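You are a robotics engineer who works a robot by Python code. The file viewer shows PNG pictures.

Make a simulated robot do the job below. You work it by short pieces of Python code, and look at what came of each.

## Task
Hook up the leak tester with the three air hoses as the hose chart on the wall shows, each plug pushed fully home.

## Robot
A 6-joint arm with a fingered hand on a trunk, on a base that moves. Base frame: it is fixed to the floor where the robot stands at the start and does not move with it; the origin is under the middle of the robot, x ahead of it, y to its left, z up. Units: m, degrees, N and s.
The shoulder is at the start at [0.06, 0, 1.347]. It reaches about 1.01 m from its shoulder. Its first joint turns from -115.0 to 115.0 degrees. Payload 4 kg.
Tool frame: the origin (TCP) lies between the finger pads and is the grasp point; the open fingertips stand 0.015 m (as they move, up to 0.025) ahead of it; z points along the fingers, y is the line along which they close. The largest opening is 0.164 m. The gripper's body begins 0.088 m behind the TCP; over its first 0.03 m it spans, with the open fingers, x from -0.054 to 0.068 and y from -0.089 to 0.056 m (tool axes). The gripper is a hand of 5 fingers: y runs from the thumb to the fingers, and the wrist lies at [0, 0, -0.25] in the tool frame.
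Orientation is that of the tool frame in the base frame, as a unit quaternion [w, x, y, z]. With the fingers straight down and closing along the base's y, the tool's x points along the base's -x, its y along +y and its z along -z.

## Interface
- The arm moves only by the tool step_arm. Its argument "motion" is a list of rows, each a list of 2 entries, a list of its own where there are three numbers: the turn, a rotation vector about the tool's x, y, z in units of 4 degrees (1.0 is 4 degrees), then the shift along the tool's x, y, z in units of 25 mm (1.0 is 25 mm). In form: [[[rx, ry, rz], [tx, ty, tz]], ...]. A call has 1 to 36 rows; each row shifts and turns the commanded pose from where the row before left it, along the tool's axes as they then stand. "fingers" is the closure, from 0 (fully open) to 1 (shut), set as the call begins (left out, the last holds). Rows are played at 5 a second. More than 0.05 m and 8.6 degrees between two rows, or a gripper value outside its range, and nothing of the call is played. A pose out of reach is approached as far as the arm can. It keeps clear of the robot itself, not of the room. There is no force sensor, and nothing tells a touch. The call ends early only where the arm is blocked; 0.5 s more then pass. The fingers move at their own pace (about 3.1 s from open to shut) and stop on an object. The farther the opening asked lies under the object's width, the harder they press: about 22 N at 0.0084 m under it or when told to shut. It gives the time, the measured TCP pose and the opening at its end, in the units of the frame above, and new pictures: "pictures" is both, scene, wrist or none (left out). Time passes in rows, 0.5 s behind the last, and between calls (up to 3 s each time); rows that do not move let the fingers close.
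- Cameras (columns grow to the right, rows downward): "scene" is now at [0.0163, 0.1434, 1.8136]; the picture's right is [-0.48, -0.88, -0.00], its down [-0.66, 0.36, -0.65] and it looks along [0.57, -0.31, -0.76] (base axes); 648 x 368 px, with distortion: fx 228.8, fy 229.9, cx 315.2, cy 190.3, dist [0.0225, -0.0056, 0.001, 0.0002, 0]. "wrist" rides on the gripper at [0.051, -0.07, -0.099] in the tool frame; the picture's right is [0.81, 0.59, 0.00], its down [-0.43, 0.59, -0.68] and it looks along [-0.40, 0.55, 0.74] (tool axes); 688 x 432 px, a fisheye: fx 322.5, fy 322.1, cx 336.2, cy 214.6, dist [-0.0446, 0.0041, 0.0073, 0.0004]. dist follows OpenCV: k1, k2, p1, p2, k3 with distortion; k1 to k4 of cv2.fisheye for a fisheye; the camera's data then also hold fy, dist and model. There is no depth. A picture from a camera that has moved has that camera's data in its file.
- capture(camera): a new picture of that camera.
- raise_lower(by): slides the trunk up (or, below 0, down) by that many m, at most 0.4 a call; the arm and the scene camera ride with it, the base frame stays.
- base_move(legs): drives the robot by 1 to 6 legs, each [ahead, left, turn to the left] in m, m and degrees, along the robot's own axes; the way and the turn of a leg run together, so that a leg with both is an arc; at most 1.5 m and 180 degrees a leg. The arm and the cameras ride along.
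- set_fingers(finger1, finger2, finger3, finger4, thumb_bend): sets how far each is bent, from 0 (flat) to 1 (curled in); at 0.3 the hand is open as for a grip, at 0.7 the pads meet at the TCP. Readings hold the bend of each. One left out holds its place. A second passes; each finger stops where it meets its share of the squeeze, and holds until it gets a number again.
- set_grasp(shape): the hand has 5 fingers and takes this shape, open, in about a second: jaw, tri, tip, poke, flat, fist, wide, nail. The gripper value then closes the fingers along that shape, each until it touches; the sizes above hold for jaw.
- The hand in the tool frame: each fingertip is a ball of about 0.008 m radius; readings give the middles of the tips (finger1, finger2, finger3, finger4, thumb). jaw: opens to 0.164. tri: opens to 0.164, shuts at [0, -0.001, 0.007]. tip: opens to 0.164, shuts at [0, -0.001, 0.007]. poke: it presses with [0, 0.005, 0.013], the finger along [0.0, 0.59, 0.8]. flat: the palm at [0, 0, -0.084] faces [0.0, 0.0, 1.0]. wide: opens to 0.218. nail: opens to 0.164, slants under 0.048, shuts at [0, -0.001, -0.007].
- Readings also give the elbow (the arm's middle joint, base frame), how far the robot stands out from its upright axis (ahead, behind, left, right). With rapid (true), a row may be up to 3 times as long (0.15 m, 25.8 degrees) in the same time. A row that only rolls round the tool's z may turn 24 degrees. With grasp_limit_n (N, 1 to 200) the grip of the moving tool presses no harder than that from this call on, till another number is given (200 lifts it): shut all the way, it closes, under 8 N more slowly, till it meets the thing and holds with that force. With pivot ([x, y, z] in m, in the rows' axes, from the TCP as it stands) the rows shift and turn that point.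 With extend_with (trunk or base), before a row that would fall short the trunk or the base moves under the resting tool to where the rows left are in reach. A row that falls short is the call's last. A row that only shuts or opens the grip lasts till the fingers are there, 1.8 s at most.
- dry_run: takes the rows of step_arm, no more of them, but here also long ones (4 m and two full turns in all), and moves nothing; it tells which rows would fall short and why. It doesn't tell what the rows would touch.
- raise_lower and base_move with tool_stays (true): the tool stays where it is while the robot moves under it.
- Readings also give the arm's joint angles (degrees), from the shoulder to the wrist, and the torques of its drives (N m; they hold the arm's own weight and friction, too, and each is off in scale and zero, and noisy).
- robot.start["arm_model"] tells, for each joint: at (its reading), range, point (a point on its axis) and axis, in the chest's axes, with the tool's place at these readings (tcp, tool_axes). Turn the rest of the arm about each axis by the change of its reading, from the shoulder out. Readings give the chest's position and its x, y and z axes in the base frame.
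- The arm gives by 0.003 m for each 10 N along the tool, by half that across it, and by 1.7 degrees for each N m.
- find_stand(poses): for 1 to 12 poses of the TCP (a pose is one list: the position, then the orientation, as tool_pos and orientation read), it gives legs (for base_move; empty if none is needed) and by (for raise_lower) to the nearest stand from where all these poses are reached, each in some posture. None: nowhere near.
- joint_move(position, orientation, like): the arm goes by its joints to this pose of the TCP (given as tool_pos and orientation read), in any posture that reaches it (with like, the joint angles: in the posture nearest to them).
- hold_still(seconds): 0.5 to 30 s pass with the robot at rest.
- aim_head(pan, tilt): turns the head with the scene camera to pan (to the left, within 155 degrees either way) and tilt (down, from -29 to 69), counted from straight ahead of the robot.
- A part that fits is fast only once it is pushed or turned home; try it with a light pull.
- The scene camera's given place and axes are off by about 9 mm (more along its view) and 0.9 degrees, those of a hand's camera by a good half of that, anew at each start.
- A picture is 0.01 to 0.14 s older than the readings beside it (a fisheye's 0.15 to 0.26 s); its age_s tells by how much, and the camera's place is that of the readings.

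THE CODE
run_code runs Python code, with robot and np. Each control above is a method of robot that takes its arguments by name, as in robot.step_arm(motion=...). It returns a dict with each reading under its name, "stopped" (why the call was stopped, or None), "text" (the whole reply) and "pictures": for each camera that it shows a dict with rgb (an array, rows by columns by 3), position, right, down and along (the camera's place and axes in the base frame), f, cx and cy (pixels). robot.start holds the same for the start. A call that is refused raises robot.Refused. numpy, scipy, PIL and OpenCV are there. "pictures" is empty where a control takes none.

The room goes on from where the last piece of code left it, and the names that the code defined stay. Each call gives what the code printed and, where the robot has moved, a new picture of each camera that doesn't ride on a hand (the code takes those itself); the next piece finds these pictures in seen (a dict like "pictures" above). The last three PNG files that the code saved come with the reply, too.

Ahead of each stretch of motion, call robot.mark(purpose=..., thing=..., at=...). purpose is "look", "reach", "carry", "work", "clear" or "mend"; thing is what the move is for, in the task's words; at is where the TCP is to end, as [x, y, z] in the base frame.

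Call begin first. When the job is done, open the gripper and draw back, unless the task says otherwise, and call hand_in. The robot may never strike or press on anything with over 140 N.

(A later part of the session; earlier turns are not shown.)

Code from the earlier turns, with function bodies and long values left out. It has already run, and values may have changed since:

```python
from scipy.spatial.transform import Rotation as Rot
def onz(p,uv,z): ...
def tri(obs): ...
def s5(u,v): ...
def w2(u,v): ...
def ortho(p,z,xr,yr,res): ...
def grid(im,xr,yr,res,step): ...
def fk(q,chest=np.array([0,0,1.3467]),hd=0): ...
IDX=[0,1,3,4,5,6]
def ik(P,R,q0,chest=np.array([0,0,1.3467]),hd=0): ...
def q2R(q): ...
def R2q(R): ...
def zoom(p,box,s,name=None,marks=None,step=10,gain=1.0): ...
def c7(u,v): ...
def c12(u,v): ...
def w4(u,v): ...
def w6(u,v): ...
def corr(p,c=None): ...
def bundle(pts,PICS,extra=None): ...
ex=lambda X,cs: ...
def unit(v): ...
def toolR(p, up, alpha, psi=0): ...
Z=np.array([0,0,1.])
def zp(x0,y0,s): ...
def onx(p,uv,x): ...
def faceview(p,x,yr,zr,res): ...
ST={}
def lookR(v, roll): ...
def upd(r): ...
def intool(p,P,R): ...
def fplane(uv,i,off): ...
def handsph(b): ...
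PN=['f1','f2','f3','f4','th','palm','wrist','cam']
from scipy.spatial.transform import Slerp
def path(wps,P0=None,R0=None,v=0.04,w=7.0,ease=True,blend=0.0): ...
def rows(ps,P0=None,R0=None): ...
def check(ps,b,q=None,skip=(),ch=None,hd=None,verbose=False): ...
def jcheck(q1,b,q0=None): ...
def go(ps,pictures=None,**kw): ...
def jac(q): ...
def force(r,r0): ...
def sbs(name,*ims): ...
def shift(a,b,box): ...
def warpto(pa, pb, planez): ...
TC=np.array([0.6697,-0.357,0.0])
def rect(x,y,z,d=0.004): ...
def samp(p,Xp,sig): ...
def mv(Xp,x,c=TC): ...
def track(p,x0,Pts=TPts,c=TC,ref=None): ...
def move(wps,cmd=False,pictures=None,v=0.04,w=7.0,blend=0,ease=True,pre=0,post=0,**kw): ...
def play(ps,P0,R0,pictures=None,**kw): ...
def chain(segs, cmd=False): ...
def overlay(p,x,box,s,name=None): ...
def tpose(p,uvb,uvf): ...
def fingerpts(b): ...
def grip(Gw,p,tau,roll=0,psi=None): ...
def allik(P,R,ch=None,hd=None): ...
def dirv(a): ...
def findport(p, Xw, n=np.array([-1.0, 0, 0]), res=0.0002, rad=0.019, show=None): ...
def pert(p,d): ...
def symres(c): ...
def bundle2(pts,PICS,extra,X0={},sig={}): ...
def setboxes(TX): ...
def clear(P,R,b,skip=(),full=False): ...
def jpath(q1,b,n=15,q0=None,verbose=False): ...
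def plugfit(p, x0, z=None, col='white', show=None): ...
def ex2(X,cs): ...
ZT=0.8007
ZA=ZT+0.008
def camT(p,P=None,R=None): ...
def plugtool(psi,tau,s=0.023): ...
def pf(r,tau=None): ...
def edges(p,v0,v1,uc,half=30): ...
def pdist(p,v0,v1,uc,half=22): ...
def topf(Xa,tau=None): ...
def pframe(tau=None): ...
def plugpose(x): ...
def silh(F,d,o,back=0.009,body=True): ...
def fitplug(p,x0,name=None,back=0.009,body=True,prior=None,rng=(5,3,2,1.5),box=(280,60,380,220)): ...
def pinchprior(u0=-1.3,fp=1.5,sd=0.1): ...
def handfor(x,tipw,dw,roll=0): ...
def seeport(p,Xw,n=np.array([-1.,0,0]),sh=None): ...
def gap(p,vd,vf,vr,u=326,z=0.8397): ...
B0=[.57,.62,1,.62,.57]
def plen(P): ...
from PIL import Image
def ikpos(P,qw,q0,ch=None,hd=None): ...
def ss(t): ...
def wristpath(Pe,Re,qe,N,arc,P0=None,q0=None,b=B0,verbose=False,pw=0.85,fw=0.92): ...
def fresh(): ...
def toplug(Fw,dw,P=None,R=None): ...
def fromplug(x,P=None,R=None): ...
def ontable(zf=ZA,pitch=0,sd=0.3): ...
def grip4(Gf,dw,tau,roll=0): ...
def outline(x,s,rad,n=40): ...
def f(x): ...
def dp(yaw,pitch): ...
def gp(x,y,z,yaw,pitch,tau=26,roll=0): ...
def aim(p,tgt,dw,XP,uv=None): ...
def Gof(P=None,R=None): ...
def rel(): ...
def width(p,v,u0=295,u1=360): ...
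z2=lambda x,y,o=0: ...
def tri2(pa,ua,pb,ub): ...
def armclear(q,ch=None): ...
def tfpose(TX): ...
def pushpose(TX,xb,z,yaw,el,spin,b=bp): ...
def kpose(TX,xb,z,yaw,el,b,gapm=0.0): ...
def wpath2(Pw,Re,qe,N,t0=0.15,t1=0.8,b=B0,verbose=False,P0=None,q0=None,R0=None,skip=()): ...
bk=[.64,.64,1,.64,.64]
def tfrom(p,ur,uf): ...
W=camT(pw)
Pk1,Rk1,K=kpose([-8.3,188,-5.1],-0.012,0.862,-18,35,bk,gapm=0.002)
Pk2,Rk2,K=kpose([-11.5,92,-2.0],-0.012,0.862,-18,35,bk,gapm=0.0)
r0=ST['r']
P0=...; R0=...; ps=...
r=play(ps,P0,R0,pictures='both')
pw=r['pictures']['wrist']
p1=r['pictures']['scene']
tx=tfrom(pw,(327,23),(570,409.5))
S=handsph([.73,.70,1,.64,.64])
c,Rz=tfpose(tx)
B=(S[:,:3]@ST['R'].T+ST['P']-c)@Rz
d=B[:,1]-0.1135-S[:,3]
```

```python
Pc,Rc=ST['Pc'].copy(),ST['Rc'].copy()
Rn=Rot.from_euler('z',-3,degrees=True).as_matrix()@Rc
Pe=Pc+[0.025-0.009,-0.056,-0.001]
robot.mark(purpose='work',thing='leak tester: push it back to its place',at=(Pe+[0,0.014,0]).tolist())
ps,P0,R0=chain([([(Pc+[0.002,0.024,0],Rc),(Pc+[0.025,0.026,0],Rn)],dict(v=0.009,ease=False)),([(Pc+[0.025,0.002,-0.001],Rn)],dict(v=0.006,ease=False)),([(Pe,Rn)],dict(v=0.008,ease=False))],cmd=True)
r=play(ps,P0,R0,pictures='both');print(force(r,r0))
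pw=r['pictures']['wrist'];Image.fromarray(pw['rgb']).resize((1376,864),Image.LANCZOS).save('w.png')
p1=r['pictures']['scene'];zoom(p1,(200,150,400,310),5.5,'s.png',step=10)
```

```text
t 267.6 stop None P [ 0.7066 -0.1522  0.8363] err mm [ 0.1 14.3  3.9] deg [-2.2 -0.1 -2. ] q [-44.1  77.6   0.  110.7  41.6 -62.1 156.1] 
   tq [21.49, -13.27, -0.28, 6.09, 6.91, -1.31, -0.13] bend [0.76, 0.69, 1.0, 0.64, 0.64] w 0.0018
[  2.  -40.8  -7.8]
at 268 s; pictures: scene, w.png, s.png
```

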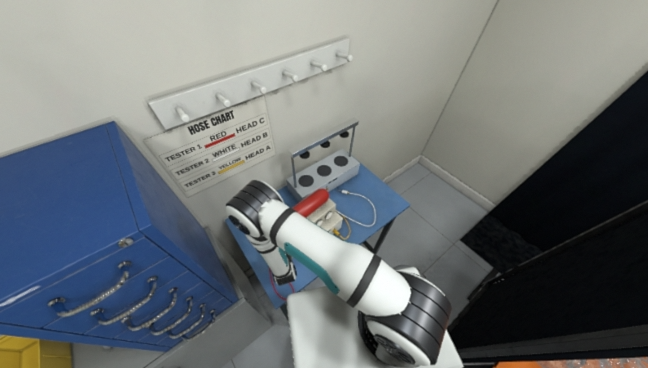

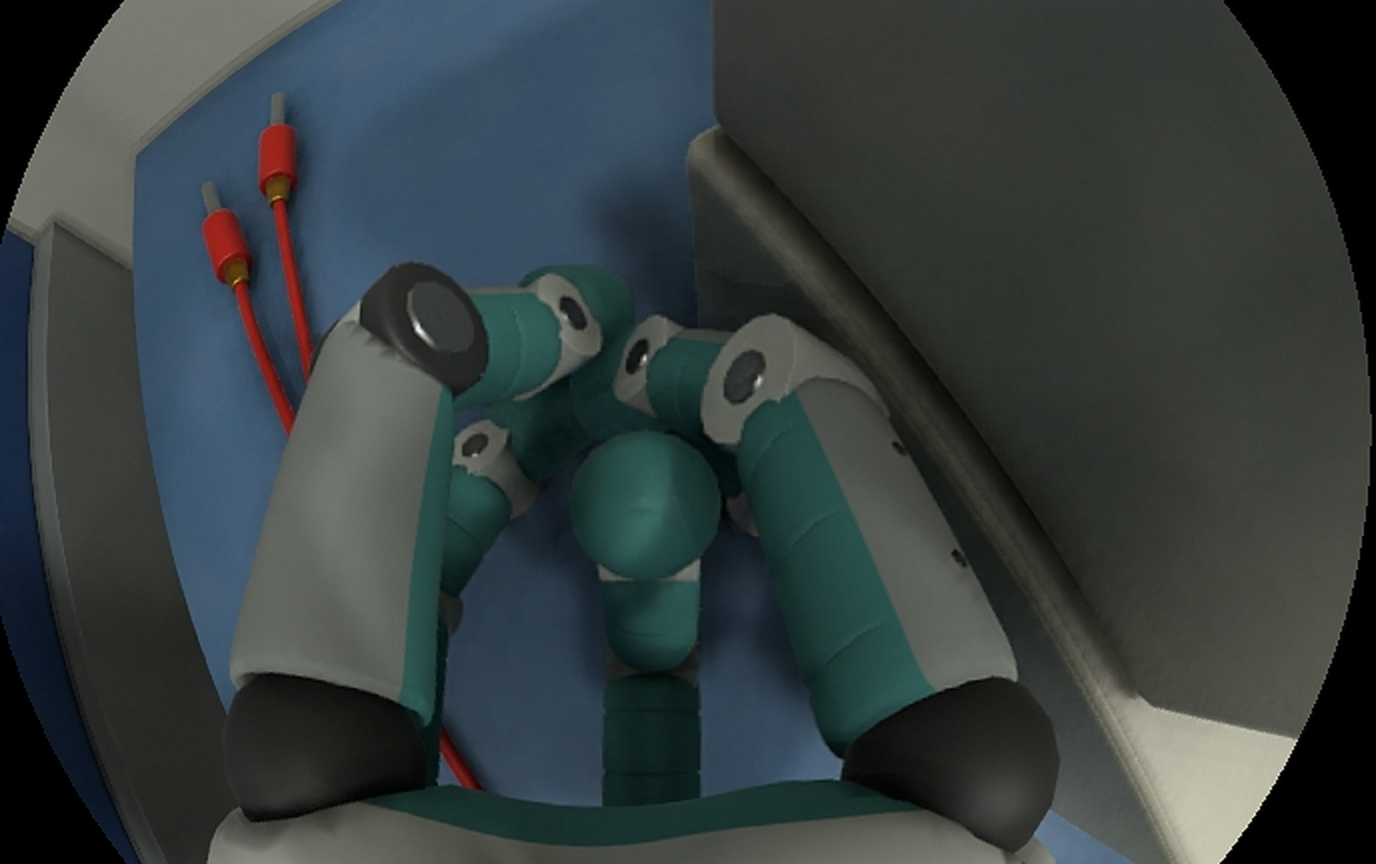

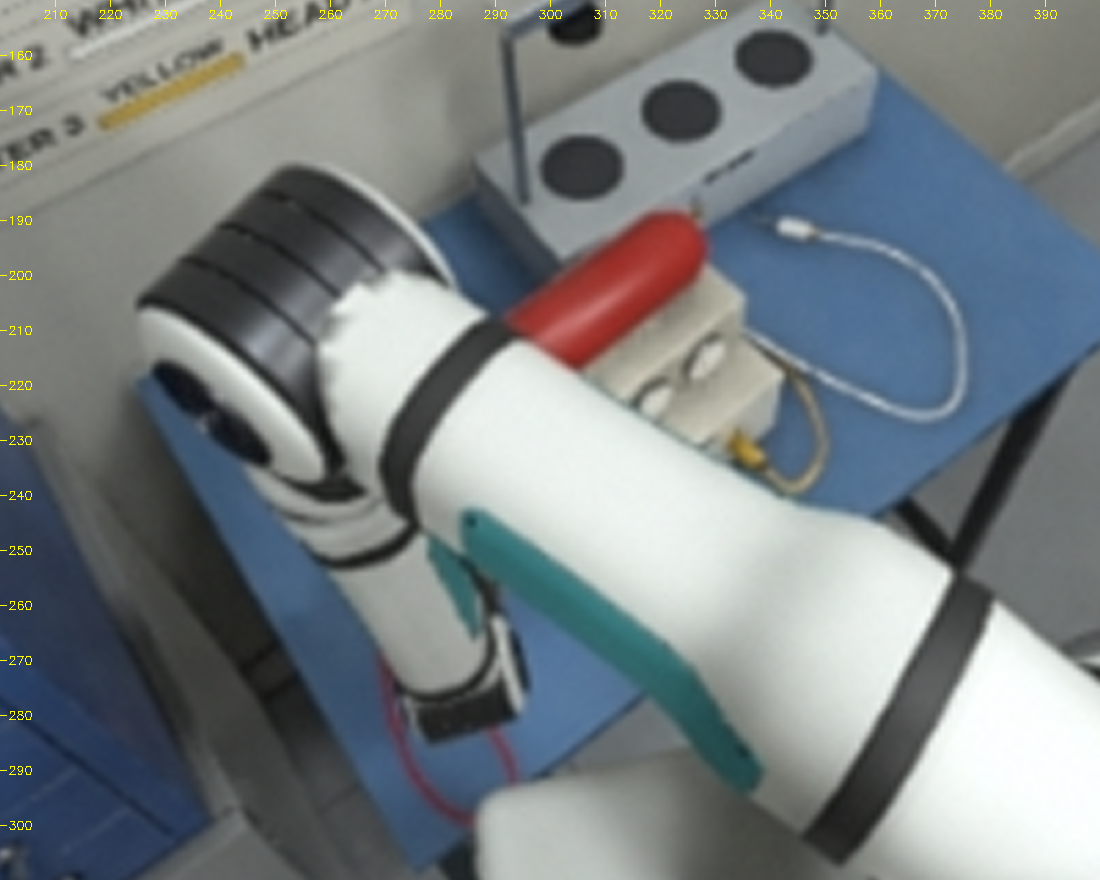

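```python
def tfrom2(p,ur,ub,uf):
    W=camT(p);r_=onz(W,ur,0.889);b=onz(W,ub,0.889);f=onz(W,uf,0.889);d=unit(b-f);n=np.array([-d[1],d[0],0]);c=r_-d*0.075-n*0.1135
    print('rear',r_,'upper rear',b,'upper front',f,np.linalg.norm(b-f));return np.array([*((c-TC)[:2]*1000),np.degrees(np.arctan2(d[1],d[0]))]).round(1)
tx=tfrom2(pw,(344,74),(359.5,63),(570,350));print(tx)
W=corr(p1);print('front right top corner',onz(W,(342,218.7),0.889),'foot',onz(W,(341,227),ZT))
W=camT(pw)
for n,u in [('r1 tip',(278,94)),('r1 front',(278,133)),('r1 rear',(278,187)),('r2 tip',(208,184)),('r2 front',(217,218)),('r2 rear',(233,272))]:print(n,onz(W,np.array(u)/2,ZA))
```

```text
rear [ 0.7249 -0.1738  0.889 ] upper rear [ 0.7264 -0.18    0.889 ] upper front [ 0.6211 -0.1897  0.889 ] 0.10573435491996437
[-9.  63.3  5.3]
front right top corner [ 0.5941 -0.4072  0.889 ] foot [ 0.5963 -0.4129  0.8007]
r1 tip [ 0.9195 -0.0805  0.8087]
r1 front [ 0.8925 -0.0773  0.8087]
r1 rear [ 0.8613 -0.0728  0.8087]
r2 tip [ 0.8947 -0.0387  0.8087]
r2 front [ 0.8703 -0.0418  0.8087]
r2 rear [ 0.8372 -0.046   0.8087]
at 268 s; pictures: none, as the robot has not moved
```

```python
setboxes(tx);Pc,Rc=ST['Pc'].copy(),ST['Rc'].copy()
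Rn=Rot.from_euler('z',-4,degrees=True).as_matrix()@Rc
Pe=Pc+[0.026,-0.034,0]
robot.mark(purpose='work',thing='leak tester: push it back to its place',at=(Pe+[0,0.014,0]).tolist())
ps,P0,R0=chain([([(Pc+[0.002,0.023,0],Rc),(Pc+[0.024,0.025,0],Rn)],dict(v=0.009,ease=False)),([(Pe,Rn)],dict(v=0.006,ease=False))],cmd=True)
r=play(ps,P0,R0,pictures='both');print(force(r,r0))
pw=r['pictures']['wrist'];Image.fromarray(pw['rgb']).resize((1376,864),Image.LANCZOS).save('w.png')
p1=r['pictures']['scene'];zoom(p1,(260,160,400,270),8,'s.png',step=10)
```

```text
t 271.5 stop None P [ 0.7335 -0.187   0.8354] err mm [ 1.  13.5  3. ] deg [-1.7 -0.3 -1.9] q [-39.   77.6   0.  107.2  41.4 -59.6 153.9] 
   tq [24.61, -14.56, -0.37, 3.55, 6.96, -2.03, -0.2] bend [0.74, 0.66, 1.0, 0.64, 0.64] w 0.0007
[  5.6 -45.2 -11.1]
at 272 s; pictures: scene, w.png, s.png
```

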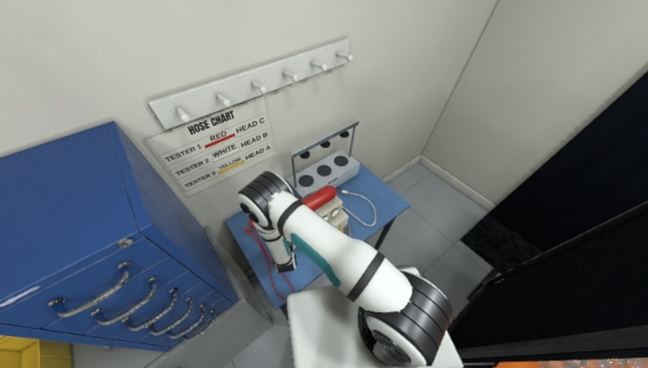

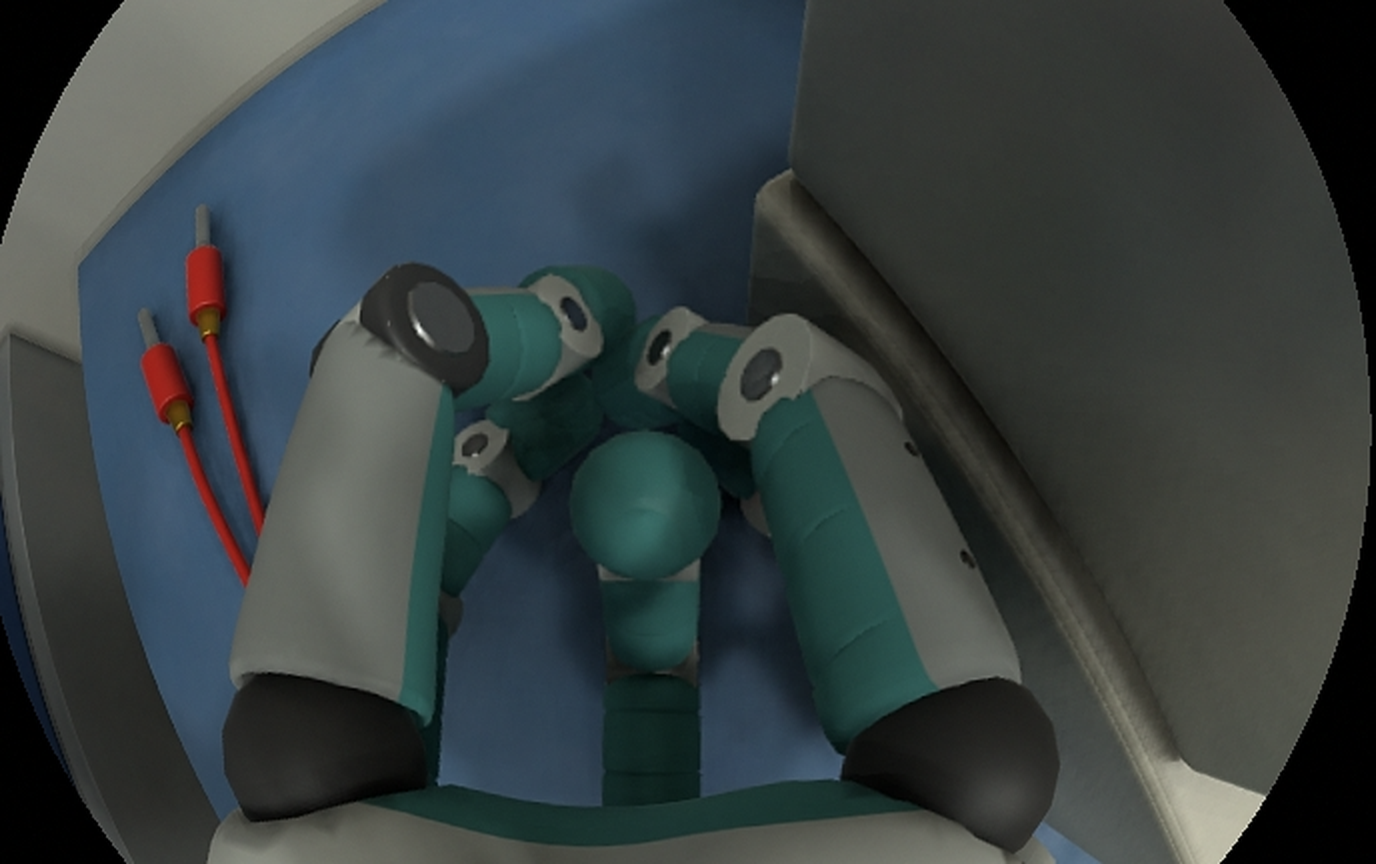

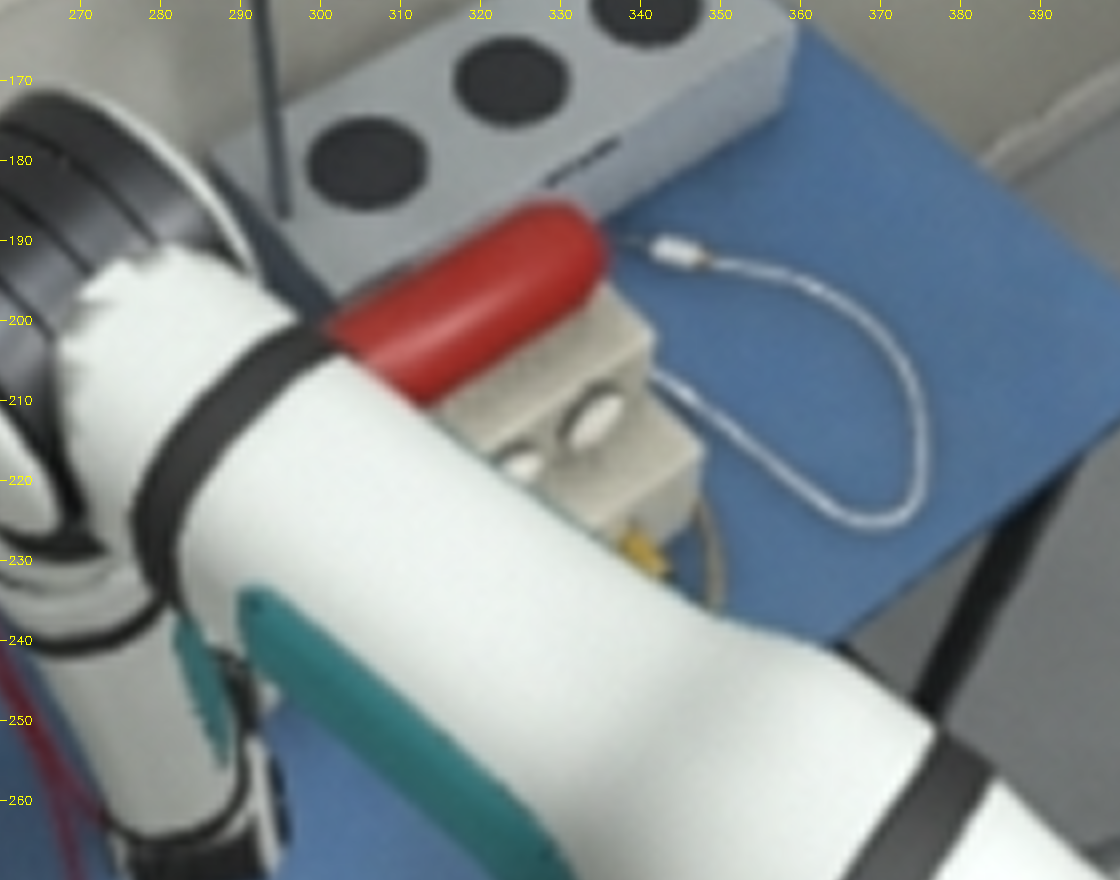

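```python
tx=tfrom2(pw,(378,97),(396,84.5),(590,380));print(tx);setboxes(tx)
W=corr(p1);print('front right top corner',onz(W,(347.8,216),0.889),'pred',mv(np.array([[0.597,-0.471,0.889]]),tx))
W=camT(pw)
pts={n:onz(W,np.array(u)/2,ZA) for n,u in [('r1 tip',(202,207)),('r1 front',(204,256)),('r1 rear',(208,315)),('r2 tip',(145,310)),('r2 front',(159,353)),('r2 rear',(176,412))]};print(pts)
G1=np.array([0.872,-0.0745,ZA+0.001])
for yaw in(-8,0,8,15,20):
    P,R=grip(G1,dirv(yaw),43);print(yaw,[list(map(int,q[IDX])) for q in allik(P,R)],clear(P,R,B0,skip=('table',)))
for yaw,roll in[(0,15),(0,20),(0,25),(0,30),(8,15),(8,20),(8,25)]:
    o=[]
    for gx in(0.742,0.772):
        P,R=grip([gx,-0.4845,0.840],dirv(yaw),43,roll);o.append(clear(P,R,[.575,.66,1,.66,.575] if gx<.75 else [.635,.68,1,.68,.635],full=True))
    print(yaw,roll,[list(map(int,q[IDX])) for q in allik(P,R)],o)
```

```text
rear [ 0.737 -0.213  0.889] upper rear [ 0.7378 -0.22    0.889 ] upper front [ 0.6313 -0.2202  0.889 ] 0.10645290937958438
[-7.5 30.4  0.1]
front right top corner [ 0.5894 -0.4379  0.889 ] pred [[ 0.5897 -0.4407  0.889 ]]
{'r1 tip': array([ 0.9199, -0.0805,  0.8087]), 'r1 front': array([ 0.8922, -0.0771,  0.8087]), 'r1 rear': array([ 0.8634, -0.0732,  0.8087]), 'r2 tip': array([ 0.8947, -0.0393,  0.8087]), 'r2 front': array([ 0.868 , -0.0437,  0.8087]), 'r2 rear': array([ 0.8379, -0.0465,  0.8087])}
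-8 [[-38, 79, 84, 32, -28, 131], [-38, 79, 84, -148, 28, -49]] (0.0924, 'wall', 'th')
0 [[-36, 78, 86, 16, -27, 138], [-36, 78, 86, -164, 27, -42]] (0.0936, 'tup', 'wrist')
8 [[-33, 78, 86, 0, -27, 144]] (0.0737, 'tup', 'wrist')
15 [[-31, 78, 86, -14, -27, 150]] (0.0566, 'tup', 'wrist')
20 [[-29, 78, 85, 156, 28, -26], [-29, 79, 85, -24, -28, 154]] (0.0444, 'tank', 'wrist')
0 15 [[18, 77, 81, 98, 38, 17], [18, 77, 81, -82, -38, -163]] [{'table': (0.0268, 'f2'), 'tlow': (-0.0042, 'f4'), 'tup': (0.0028, 'f4'), 'hbase': (0.0271, 'f1')}, {'table': (0.0287, 'f2'), 'tlow': (-0.0011, 'f4'), 'tup': (0.0053, 'f4'), 'hbase': (0.0045, 'f1'), 'wB': (0.0225, 'f4')}]
0 20 [[19, 79, 78, 91, 41, 25], [19, 79, 78, -89, -41, -155]] [{'table': (0.0255, 'f2'), 'tlow': (-0.0008, 'f4'), 'tup': (0.0063, 'f4'), 'hbase': (0.0271, 'f1')}, {'table': (0.0277, 'f2'), 'tlow': (0.0022, 'f4'), 'tup': (0.009, 'f4'), 'hbase': (0.0045, 'f1'), 'wB': (0.0245, 'f4')}]
0 25 [[20, 81, 74, 86, 45, 33], [20, 81, 74, -94, -45, -147]] [{'table': (0.0242, 'f2'), 'tlow': (0.0028, 'f4'), 'tup': (0.0082, 'f4'), 'hbase': (0.0271, 'f1')}, {'table': (0.0267, 'f2'), 'tlow': (0.0057, 'f4'), 'tup': (0.0114, 'f4'), 'hbase': (0.0045, 'f1'), 'wB': (0.0266, 'f4')}]
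0 30 [[21, 83, 70, 82, 49, 39], [21, 83, 70, -98, -49, -141]] [{'table': (0.023, 'f2'), 'tlow': (0.0067, 'f4'), 'tup': (0.0112, 'f4'), 'hbase': (0.0271, 'f1')}, {'table': (0.0254, 'f2'), 'tlow': (0.0095, 'f4'), 'tup': (0.0142, 'f4'), 'hbase': (0.0045, 'f1'), 'wB': (0.0287, 'f4')}]
8 15 [[19, 79, 76, 85, 41, 22], [19, 79, 76, -95, -41, -158]] [{'table': (0.0268, 'f2'), 'tlow': (0.0014, 'f4'), 'tup': (0.0096, 'f4'), 'hbase': (0.0239, 'f1')}, {'table': (0.0287, 'f2'), 'tlow': (0.0043, 'f4'), 'tup': (0.0118, 'f4'), 'hbase': (0.0024, 'f1'), 'wB': (0.0252, 'f4')}]
8 20 [[20, 81, 72, 80, 45, 30], [20, 81, 72, -100, -45, -150]] [{'table': (0.0255, 'f2'), 'tlow': (0.0048, 'f4'), 'tup': (0.0111, 'f4'), 'hbase': (0.0237, 'f1')}, {'table': (0.0277, 'f2'), 'tlow': (0.0076, 'f4'), 'tup': (0.0141, 'f4'), 'hbase': (0.0023, 'f1'), 'wB': (0.027, 'f4')}]
8 25 [[21, 83, 67, 75, 49, 37], [21, 83, 67, -105, -49, -143]] [{'table': (0.0242, 'f2'), 'tlow': (0.0084, 'f4'), 'tup': (0.0134, 'f4'), 'hbase': (0.0235, 'f1')}, {'table': (0.0267, 'f2'), 'tlow': (0.0111, 'f4'), 'tup': (0.0164, 'f4'), 'hbase': (0.0021, 'f1'), 'wB': (0.029, 'f4')}]
at 272 s; pictures: none, as the robot has not moved
```

```python
Pc,Rc=ST['Pc'].copy(),ST['Rc'].copy()
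robot.mark(purpose='clear',thing='leak tester',at=(Pc+[0.01,0.05,0.015]).tolist())
r=move([(Pc+[0.003,0.028,0.003],Rc),(Pc+[0.014,0.055,0.016],Rc)],cmd=True,v=0.012,ease=False,grasp_limit_n=12)
r=upd(robot.set_fingers(finger1=.575,finger2=.646,finger4=.646,thumb_bend=.575))
Ph,Rh=grip([0.872,-0.0755,ZA+0.022],dirv(-7.5),43)
robot.mark(purpose='reach',thing='red plug',at=Ph.tolist())
ps,P0,R0=chain([([(Ph+[-0.03,-0.008,0.015],Slerp([0,1],Rot.from_matrix([ST['R'],Rh]))(0.8).as_matrix()),(Ph,Rh)],dict(v=0.016,w=4,blend=2))]);check(ps,[.575,.646,1,.646,.575])
r=play(ps+[ps[-1]],P0,R0,pictures='both');pf(r)
p,P_,R_=fresh();print(P_-ST['P']);ST['P']=0.5*(ST['P']+P_)
zoom(p,(220,40,440,260),4.5,'z.png',step=20,gain=1.4)
p1=r['pictures']['scene'];zoom(p1,(220,160,400,310),6,'s.png',step=10)
```

```text
t 273.5 stop None P [ 0.7476 -0.1461  0.8486] err mm [ 1.1 -0.6  0.2] deg [-0.1 -0.1  0.1] q [-43.8  75.1   0.  106.6  44.7 -56.4 153. ] 
   tq [0.64, -22.01, -0.29, -1.51, -0.08, -1.04, -0.12] bend [0.64, 0.64, 1.0, 0.64, 0.64] w 0.0088
n 11 ikerr 0.0 dq 3 qend [-39.  75.   0.  87.  32. -27. 131.] clear (0.021, 'table', 'f2', 10)
t 277.3 stop None P [ 0.87   -0.0725  0.8393] err mm [-1.1  2.9  0.1] deg [-0.1  0.1  0.2] q [-39.   75.1   0.   87.5  32.3 -27.4 130.5] 
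   tq [0.27, -26.46, -0.31, -4.82, -0.2, -0.84, -0.13] bend [0.57, 0.64, 1.0, 0.64, 0.57] w 0.0256
bend [0.57, 0.64, 1.0, 0.64, 0.57] sep 39.4 | f,l,u mm: f2 [-1.7 19.9 -0.5] f4 [  0.5 -19.4  -0.7] f1 [25.  20.4 23.4] th [ 24.1 -20.   22.7]
[-0.0017  0.001  -0.0001]
at 277 s; pictures: scene, z.png, s.png
```

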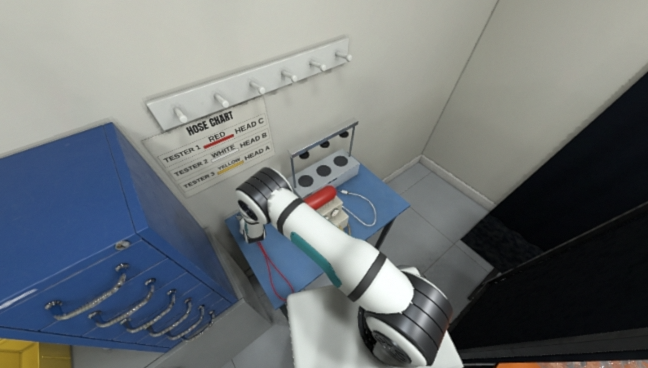

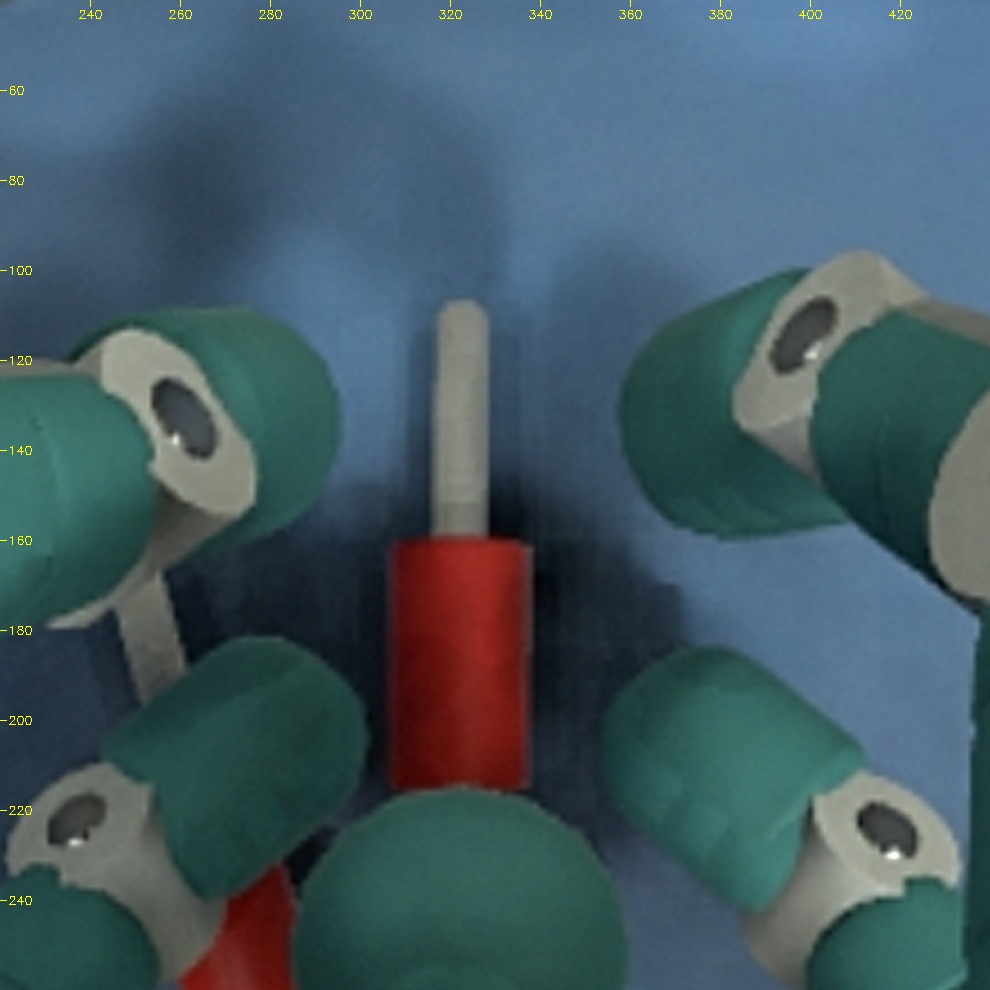

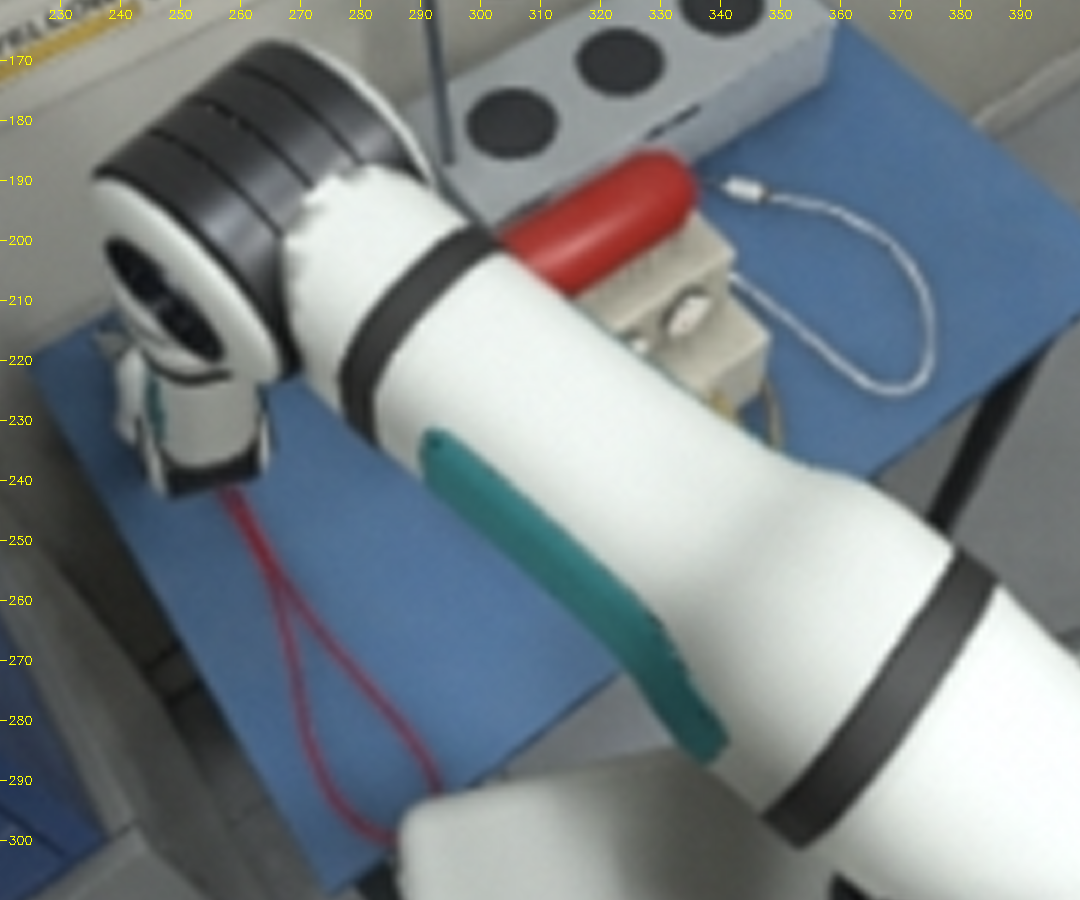

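```python
def onplug(p,fl,fr,rl,rr_):
    W=camT(p);c=[onz(W,u,ZA) for u in(fl,fr,rl,rr_)];Fw=0.5*(c[0]+c[1]);dd=unit(Fw-0.5*(c[2]+c[3]))
    print('front',Fw,'dir',round(np.degrees(np.arctan2(dd[1],dd[0])),1),'w',round(np.linalg.norm(c[0]-c[1])*1000,1));return Fw,dd
Fw,dd=onplug(p,(307,160.5),(338,161),(306.5,214),(337,215))
W=camT(p);print('r2 front right corner',onz(W,(283,232),ZA),'nipple',onz(W,(255,185),ZA))
Pg,Rg=grip(Fw-0.019*dd+[0,0,0.001],dd,43);print(Pg-ST['P'])
robot.mark(purpose='reach',thing='red plug',at=Pg.tolist())
r0=ST['r'];r=move([(Pg+[0,0,0.007],Rg),(Pg,Rg)],v=0.005,w=2,post=1,pictures='wrist');pf(r);print(force(r,r0));print((ST['R']@np.array(r['fingertips']).T).T+ST['P'])
zoom(r['pictures']['wrist'],(240,70,410,260),5,'z.png',step=20,gain=1.5)
```

```text
front [ 0.8929 -0.0724  0.8087] dir -7.7 w 16.0
r2 front right corner [ 0.8588 -0.0477  0.8087] nipple [ 0.885  -0.0357  0.8087]
[ 0.004   0.0022 -0.0211]
t 279.0 stop None P [ 0.8753 -0.07    0.8227] err mm [ 2.1 -0.2  4.5] deg [ 0.7 -0.2 -0.3] q [-39.1  78.4   0.   83.5  32.9 -27.  130.8] 
   tq [-0.32, -19.26, -0.31, -2.77, -0.27, 0.72, -0.31] bend [0.57, 0.64, 1.0, 0.67, 0.57] w 0.0256
bend [0.57, 0.64, 1.0, 0.67, 0.57] sep 36.9 | f,l,u mm: f2 [-1.7 19.9 -0.5] f4 [  2.  -16.5   4.6] f1 [25.  20.4 23.4] th [ 24.1 -20.   22.7]
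[  3.9   1.4 -13.4]
[[ 0.898  -0.0939  0.8375]
 [ 0.8718 -0.0895  0.8135]
 [ 0.8589 -0.068   0.8708]
 [ 0.8805 -0.0541  0.8191]
 [ 0.9028 -0.0539  0.8373]]
at 279 s; pictures: scene, z.png
```

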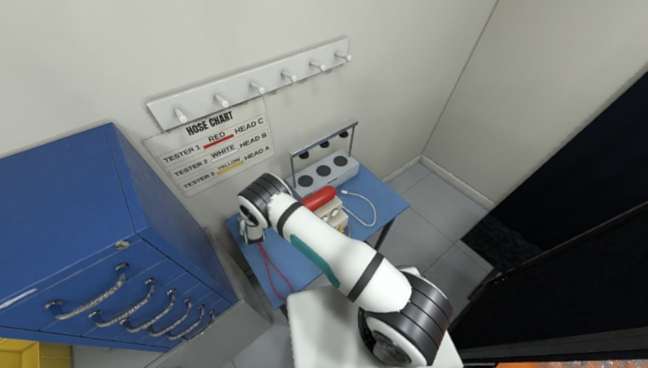

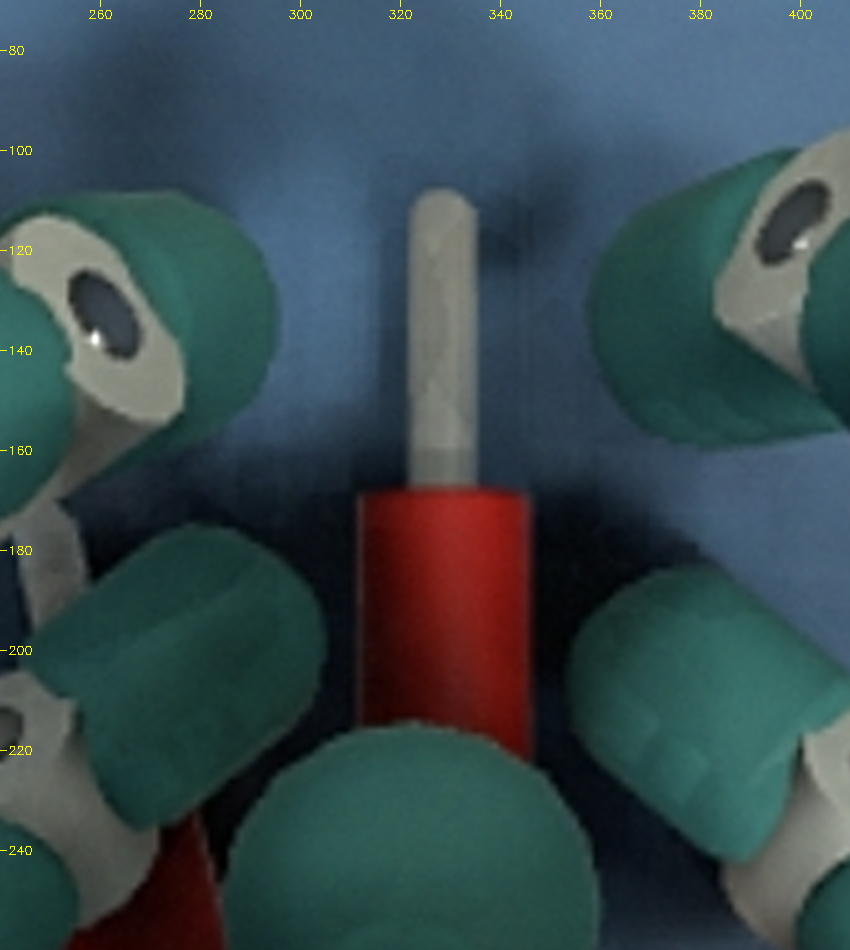

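```python
robot.mark(purpose='mend',thing='red plug: ease off its twin',at=(ST['P']+[0,0,0.008]).tolist())
r=move([(ST['Pc']+[0,0,0.012],ST['Rc'])],cmd=True,v=0.006,ease=False,pictures='wrist');pf(r)
p,P_,R_=fresh();ST['P']=0.5*(ST['P']+P_)
zoom(p,(210,70,410,290),4.5,'z.png',step=20,gain=1.5)
def segd(C,a,b):
    t=np.clip((C-a)@(b-a)/((b-a)@(b-a)),0,1);return np.linalg.norm(C-a-t[:,None]*(b-a),axis=1)
F2=np.array([0.8595,-0.0397,ZA]);d2=dirv(7)
for tau in(43,35,30,25):
  for sb in(0.016,0.019):
    for yaw in(-8,0):
        P,R=grip(Fw-sb*dd+[0,0,0.0006],dirv(yaw),tau);S=handsph([.575,.648,1,.648,.575]);C0=S[:,:3]@R.T+P
        v=C0-F2;ax=v@d2;rad=np.linalg.norm(v-ax[:,None]*d2,axis=1);db=np.hypot(np.maximum(ax,0)+np.maximum(-0.028-ax,0),np.maximum(rad-0.008,0))-S[:,3]
        print(tau,sb,yaw,round(db.min()*1000,1),round((segd(C0,F2,F2+0.03*d2)-0.003-S[:,3]).min()*1000,1))
```

```text
t 280.1 stop None P [ 0.8744 -0.0713  0.8295] err mm [ 1.2 -1.5 -0.7] deg [ 0.2  0.  -0.2] q [-39.2  76.9   0.   85.2  33.6 -27.1 129.9] 
   tq [-0.06, -25.8, -0.4, -5.59, -0.02, -0.9, -0.21] bend [0.57, 0.64, 1.0, 0.63, 0.57] w 0.0256
bend [0.57, 0.64, 1.0, 0.63, 0.57] sep 39.2 | f,l,u mm: f2 [-1.7 19.9 -0.5] f4 [ -3.8 -19.1  -3.5] f1 [25.  20.4 23.4] th [ 24.1 -20.   22.7]
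43 0.016 -8 -2.8 -3.6
43 0.016 0 -6.3 -3.3
43 0.019 -8 -5.2 -4.2
43 0.019 0 -6.7 -3.9
35 0.016 -8 -0.4 -2.8
35 0.016 0 -3.7 -2.5
35 0.019 -8 -2.7 -3.4
35 0.019 0 -4.6 -3.1
30 0.016 -8 1.1 -2.3
30 0.016 0 -2.0 -2.1
30 0.019 -8 -1.1 -2.8
30 0.019 0 -3.3 -2.6
25 0.016 -8 2.7 -1.8
25 0.016 0 -0.4 -1.6
25 0.019 -8 0.5 -2.3
25 0.019 0 -1.9 -2.1
at 280 s; pictures: scene, z.png
```

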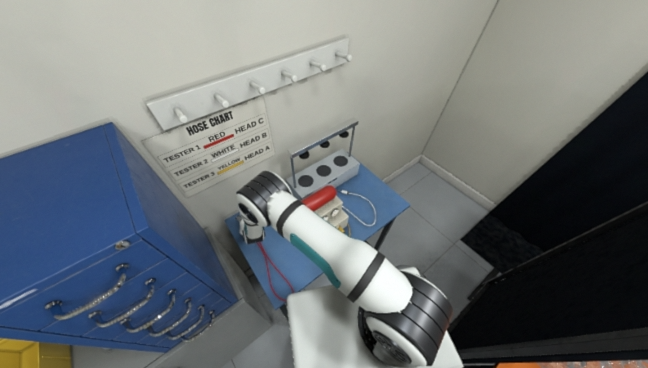

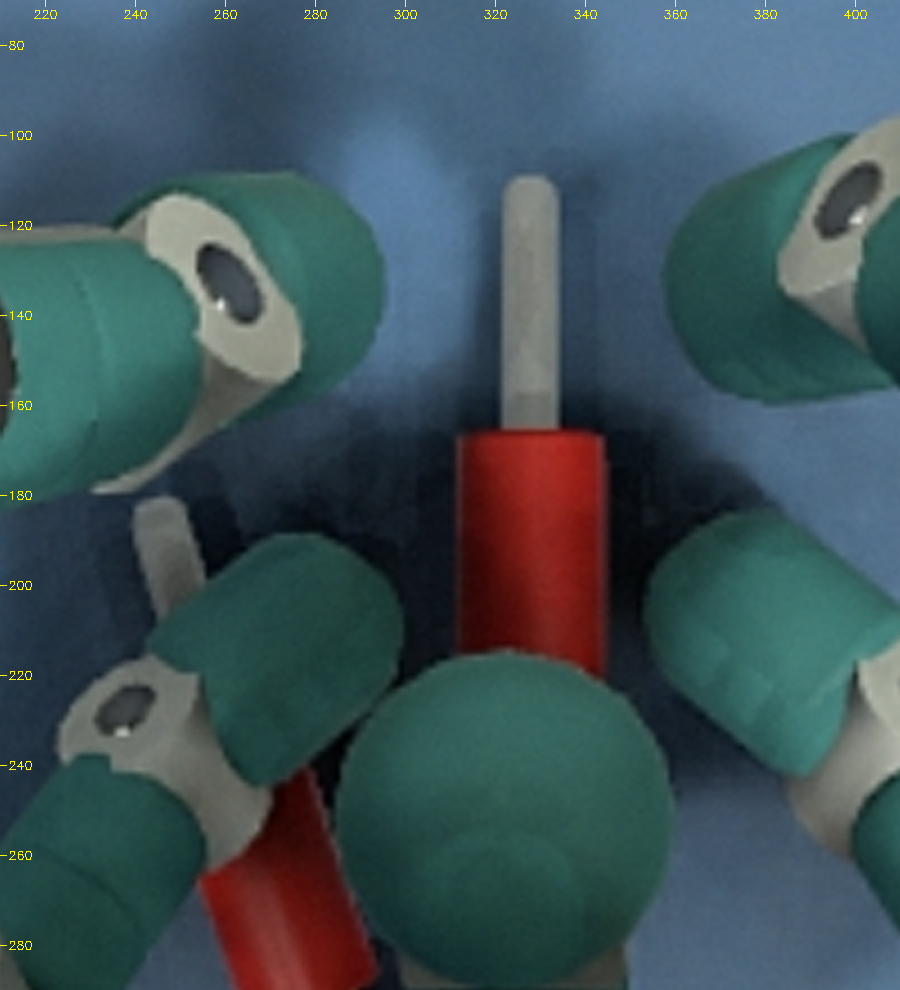

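```python
W=camT(p);t2=onz(W,(245.5,180.5),ZA);a_=onz(W,(294,285),ZA);b_=onz(W,(279,241),ZA);d2=unit(b_-a_);print(t2,a_,np.degrees(np.arctan2(d2[1],d2[0])))
F2=t2-0.03*d2;print(F2)
Fw,dd=onplug(p,(312,166),(344.5,166.5),(311.5,212),(344.5,218));dd=dirv(-7.7)
def r2clear(P,R,b):
    S=handsph(b);C0=S[:,:3]@R.T+P;v=C0-F2;ax=v@d2;rad=np.linalg.norm(v-ax[:,None]*d2,axis=1);db=np.hypot(np.maximum(ax,0)+np.maximum(-0.028-ax,0),np.maximum(rad-0.008,0))-S[:,3]
    return round(db.min()*1000,1),round((segd(C0,F2,F2+0.027*d2)-0.003-S[:,3]).min()*1000,1)
ll=np.cross(dd,Z)
for tau in(43,38):
  for sh in(0,0.003,0.006,0.010,0.014):
    print(tau,sh,r2clear(*grip(Fw-0.018*dd+sh*ll+[0,0,0.0006],dd,tau),[.575,.635,1,.635,.575]))
```

```text
[ 0.8922 -0.0319  0.8087] [ 0.8379 -0.049   0.8087] 10.275913765489923
[ 0.8627 -0.0372  0.8087]
front [ 0.8932 -0.0734  0.8087] dir -7.9 w 15.7
43 0 (np.float64(-6.8), np.float64(-3.4))
43 0.003 (np.float64(-6.5), np.float64(-1.5))
43 0.006 (np.float64(-5.5), np.float64(-0.4))
43 0.01 (np.float64(-3.3), np.float64(1.9))
43 0.014 (np.float64(-1.7), np.float64(4.9))
38 0 (np.float64(-5.2), np.float64(-2.8))
38 0.003 (np.float64(-5.0), np.float64(-0.4))
38 0.006 (np.float64(-4.1), np.float64(0.9))
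38 0.01 (np.float64(-2.0), np.float64(3.1))
38 0.014 (np.float64(0.4), np.float64(5.8))
at 280 s; pictures: none, as the robot has not moved
```

```python
Gs=Fw-0.0205*dd
wps=[grip(Gs+0.002*ll+[0,0,0.0085],dd,43),grip(Gs+0.012*ll+[0,0,0.0055],dirv(-9),43),grip(Gs+0.028*ll+[0,0,0.002],dirv(-13),43)]
print([r2clear(*w,[.575,.635,1,.635,.575]) for w in wps])
robot.mark(purpose='mend',thing='red plug: nudge it clear of its twin',at=wps[-1][0].tolist())
r=move(wps,v=0.005,w=2,post=1,pictures='wrist');pf(r);print(force(r,r0))
p,P_,R_=fresh();ST['P']=0.5*(ST['P']+P_)
zoom(p,(210,70,410,290),4.5,'z.png',step=20,gain=1.5)
```

```text
[(np.float64(-1.3), np.float64(3.1)), (np.float64(1.2), np.float64(6.8)), (np.float64(5.7), np.float64(13.5))]
t 282.5 stop None P [ 0.8684 -0.0986  0.8192] err mm [ 0.1 -0.4  0. ] deg [ 0.1 -0.3  0.2] q [-37.8  78.2   0.   85.   37.4 -28.9 129.2] 
   tq [-0.38, -26.27, -0.32, -4.87, -0.02, -0.89, -0.2] bend [0.57, 0.64, 1.0, 0.64, 0.57] w 0.0256
bend [0.57, 0.64, 1.0, 0.64, 0.57] sep 39.6 | f,l,u mm: f2 [-1.7 19.9 -0.5] f4 [  1.6 -19.6   1.1] f1 [25.  20.4 23.4] th [ 24.1 -20.   22.7]
[-0.7  0.6  0.8]
at 283 s; pictures: scene, z.png
```

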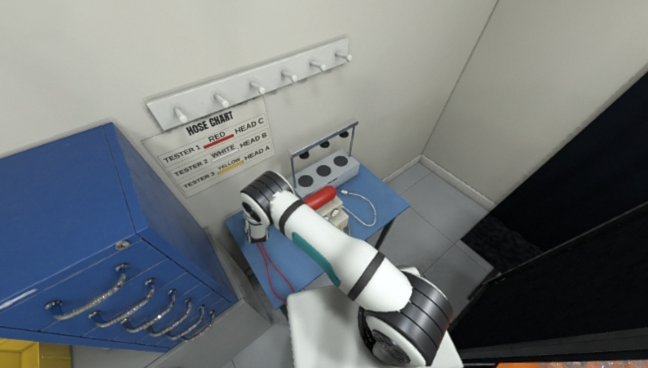

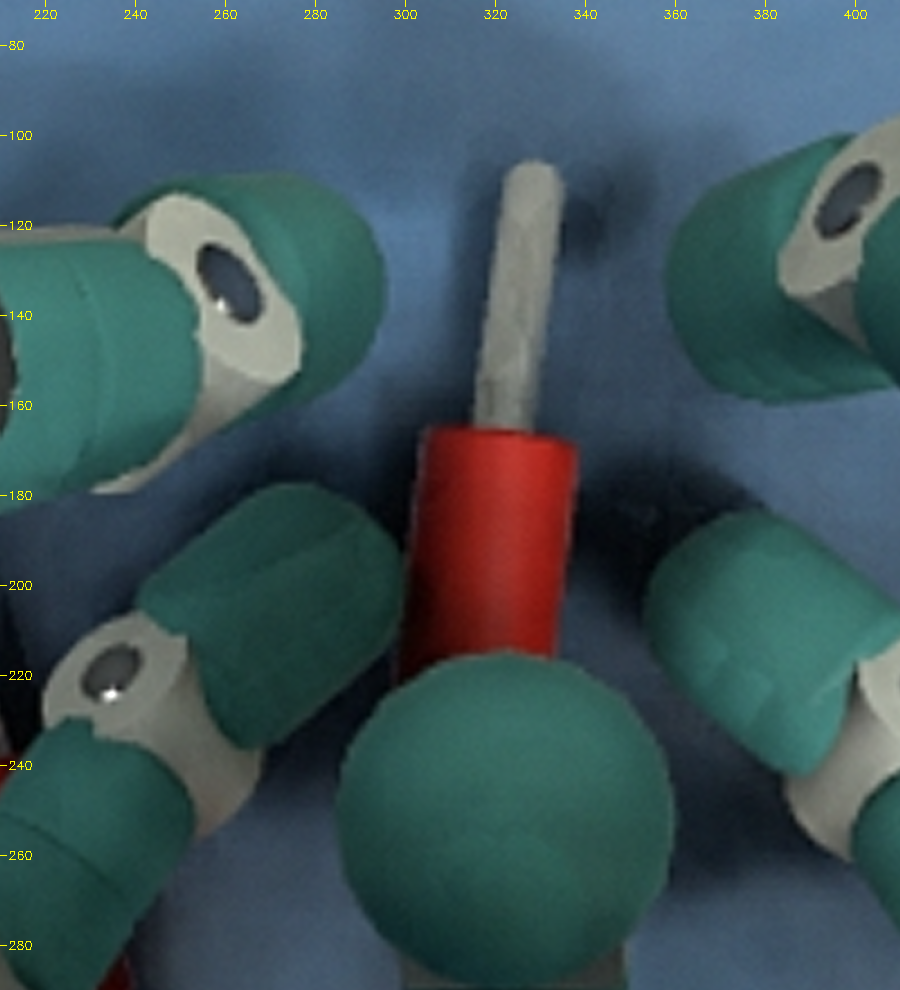

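```python
Fw,dd=onplug(p,(304.5,165),(338.5,168),(298,218),(333.5,215+6))
Pg,Rg=grip(Fw-0.0185*dd+[0,0,0.001],dirv(-17.5),43);print(Pg-ST['P'],r2clear(Pg,Rg,[.575,.64,1,.64,.575]))
robot.mark(purpose='reach',thing='red plug',at=Pg.tolist())
r=move([(Pg,Rg)],v=0.002,w=2,pictures='wrist');print(force(r,r0));print((ST['R']@np.array(r['fingertips']).T).T[[1,3]]+ST['P'])
i1=zoom(r['pictures']['wrist'],(260,70,400,250),4,None,step=20,gain=1.6)
r=upd(robot.set_fingers(finger2=.684,finger4=.684));pf(r)
p,P_,R_=fresh();i2=zoom(p,(260,70,400,250),4,None,step=20,gain=1.6)
Image.fromarray(np.hstack([i1,i2])).save('z.png')
```

```text
front [ 0.8861 -0.0997  0.8087] dir -18.6 w 15.5
[-0.0005  0.0046 -0.001 ] (np.float64(2.2), np.float64(8.8))
t 284.0 stop None P [ 0.868  -0.0939  0.8195] err mm [ 0.3 -0.4  1.3] deg [-0.1  0.1 -0.1] q [-39.8  78.7   0.   83.1  48.7 -29.1 123.9] 
   tq [0.18, -25.86, -0.27, -5.3, -0.11, -0.72, -0.2] bend [0.57, 0.64, 1.0, 0.64, 0.57] w 0.0256
[ 1.9  0.2 -2.2]
[[ 0.8612 -0.1127  0.8106]
 [ 0.8747 -0.0757  0.811 ]]
bend [0.57, 0.66, 1.0, 0.66, 0.57] sep 28.6 | f,l,u mm: f2 [ 2.6 13.2  1.2] f4 [  1.  -15.3  -0.3] f1 [25.  20.4 23.4] th [ 24.1 -20.   22.7]
at 285 s; pictures: scene, z.png
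```

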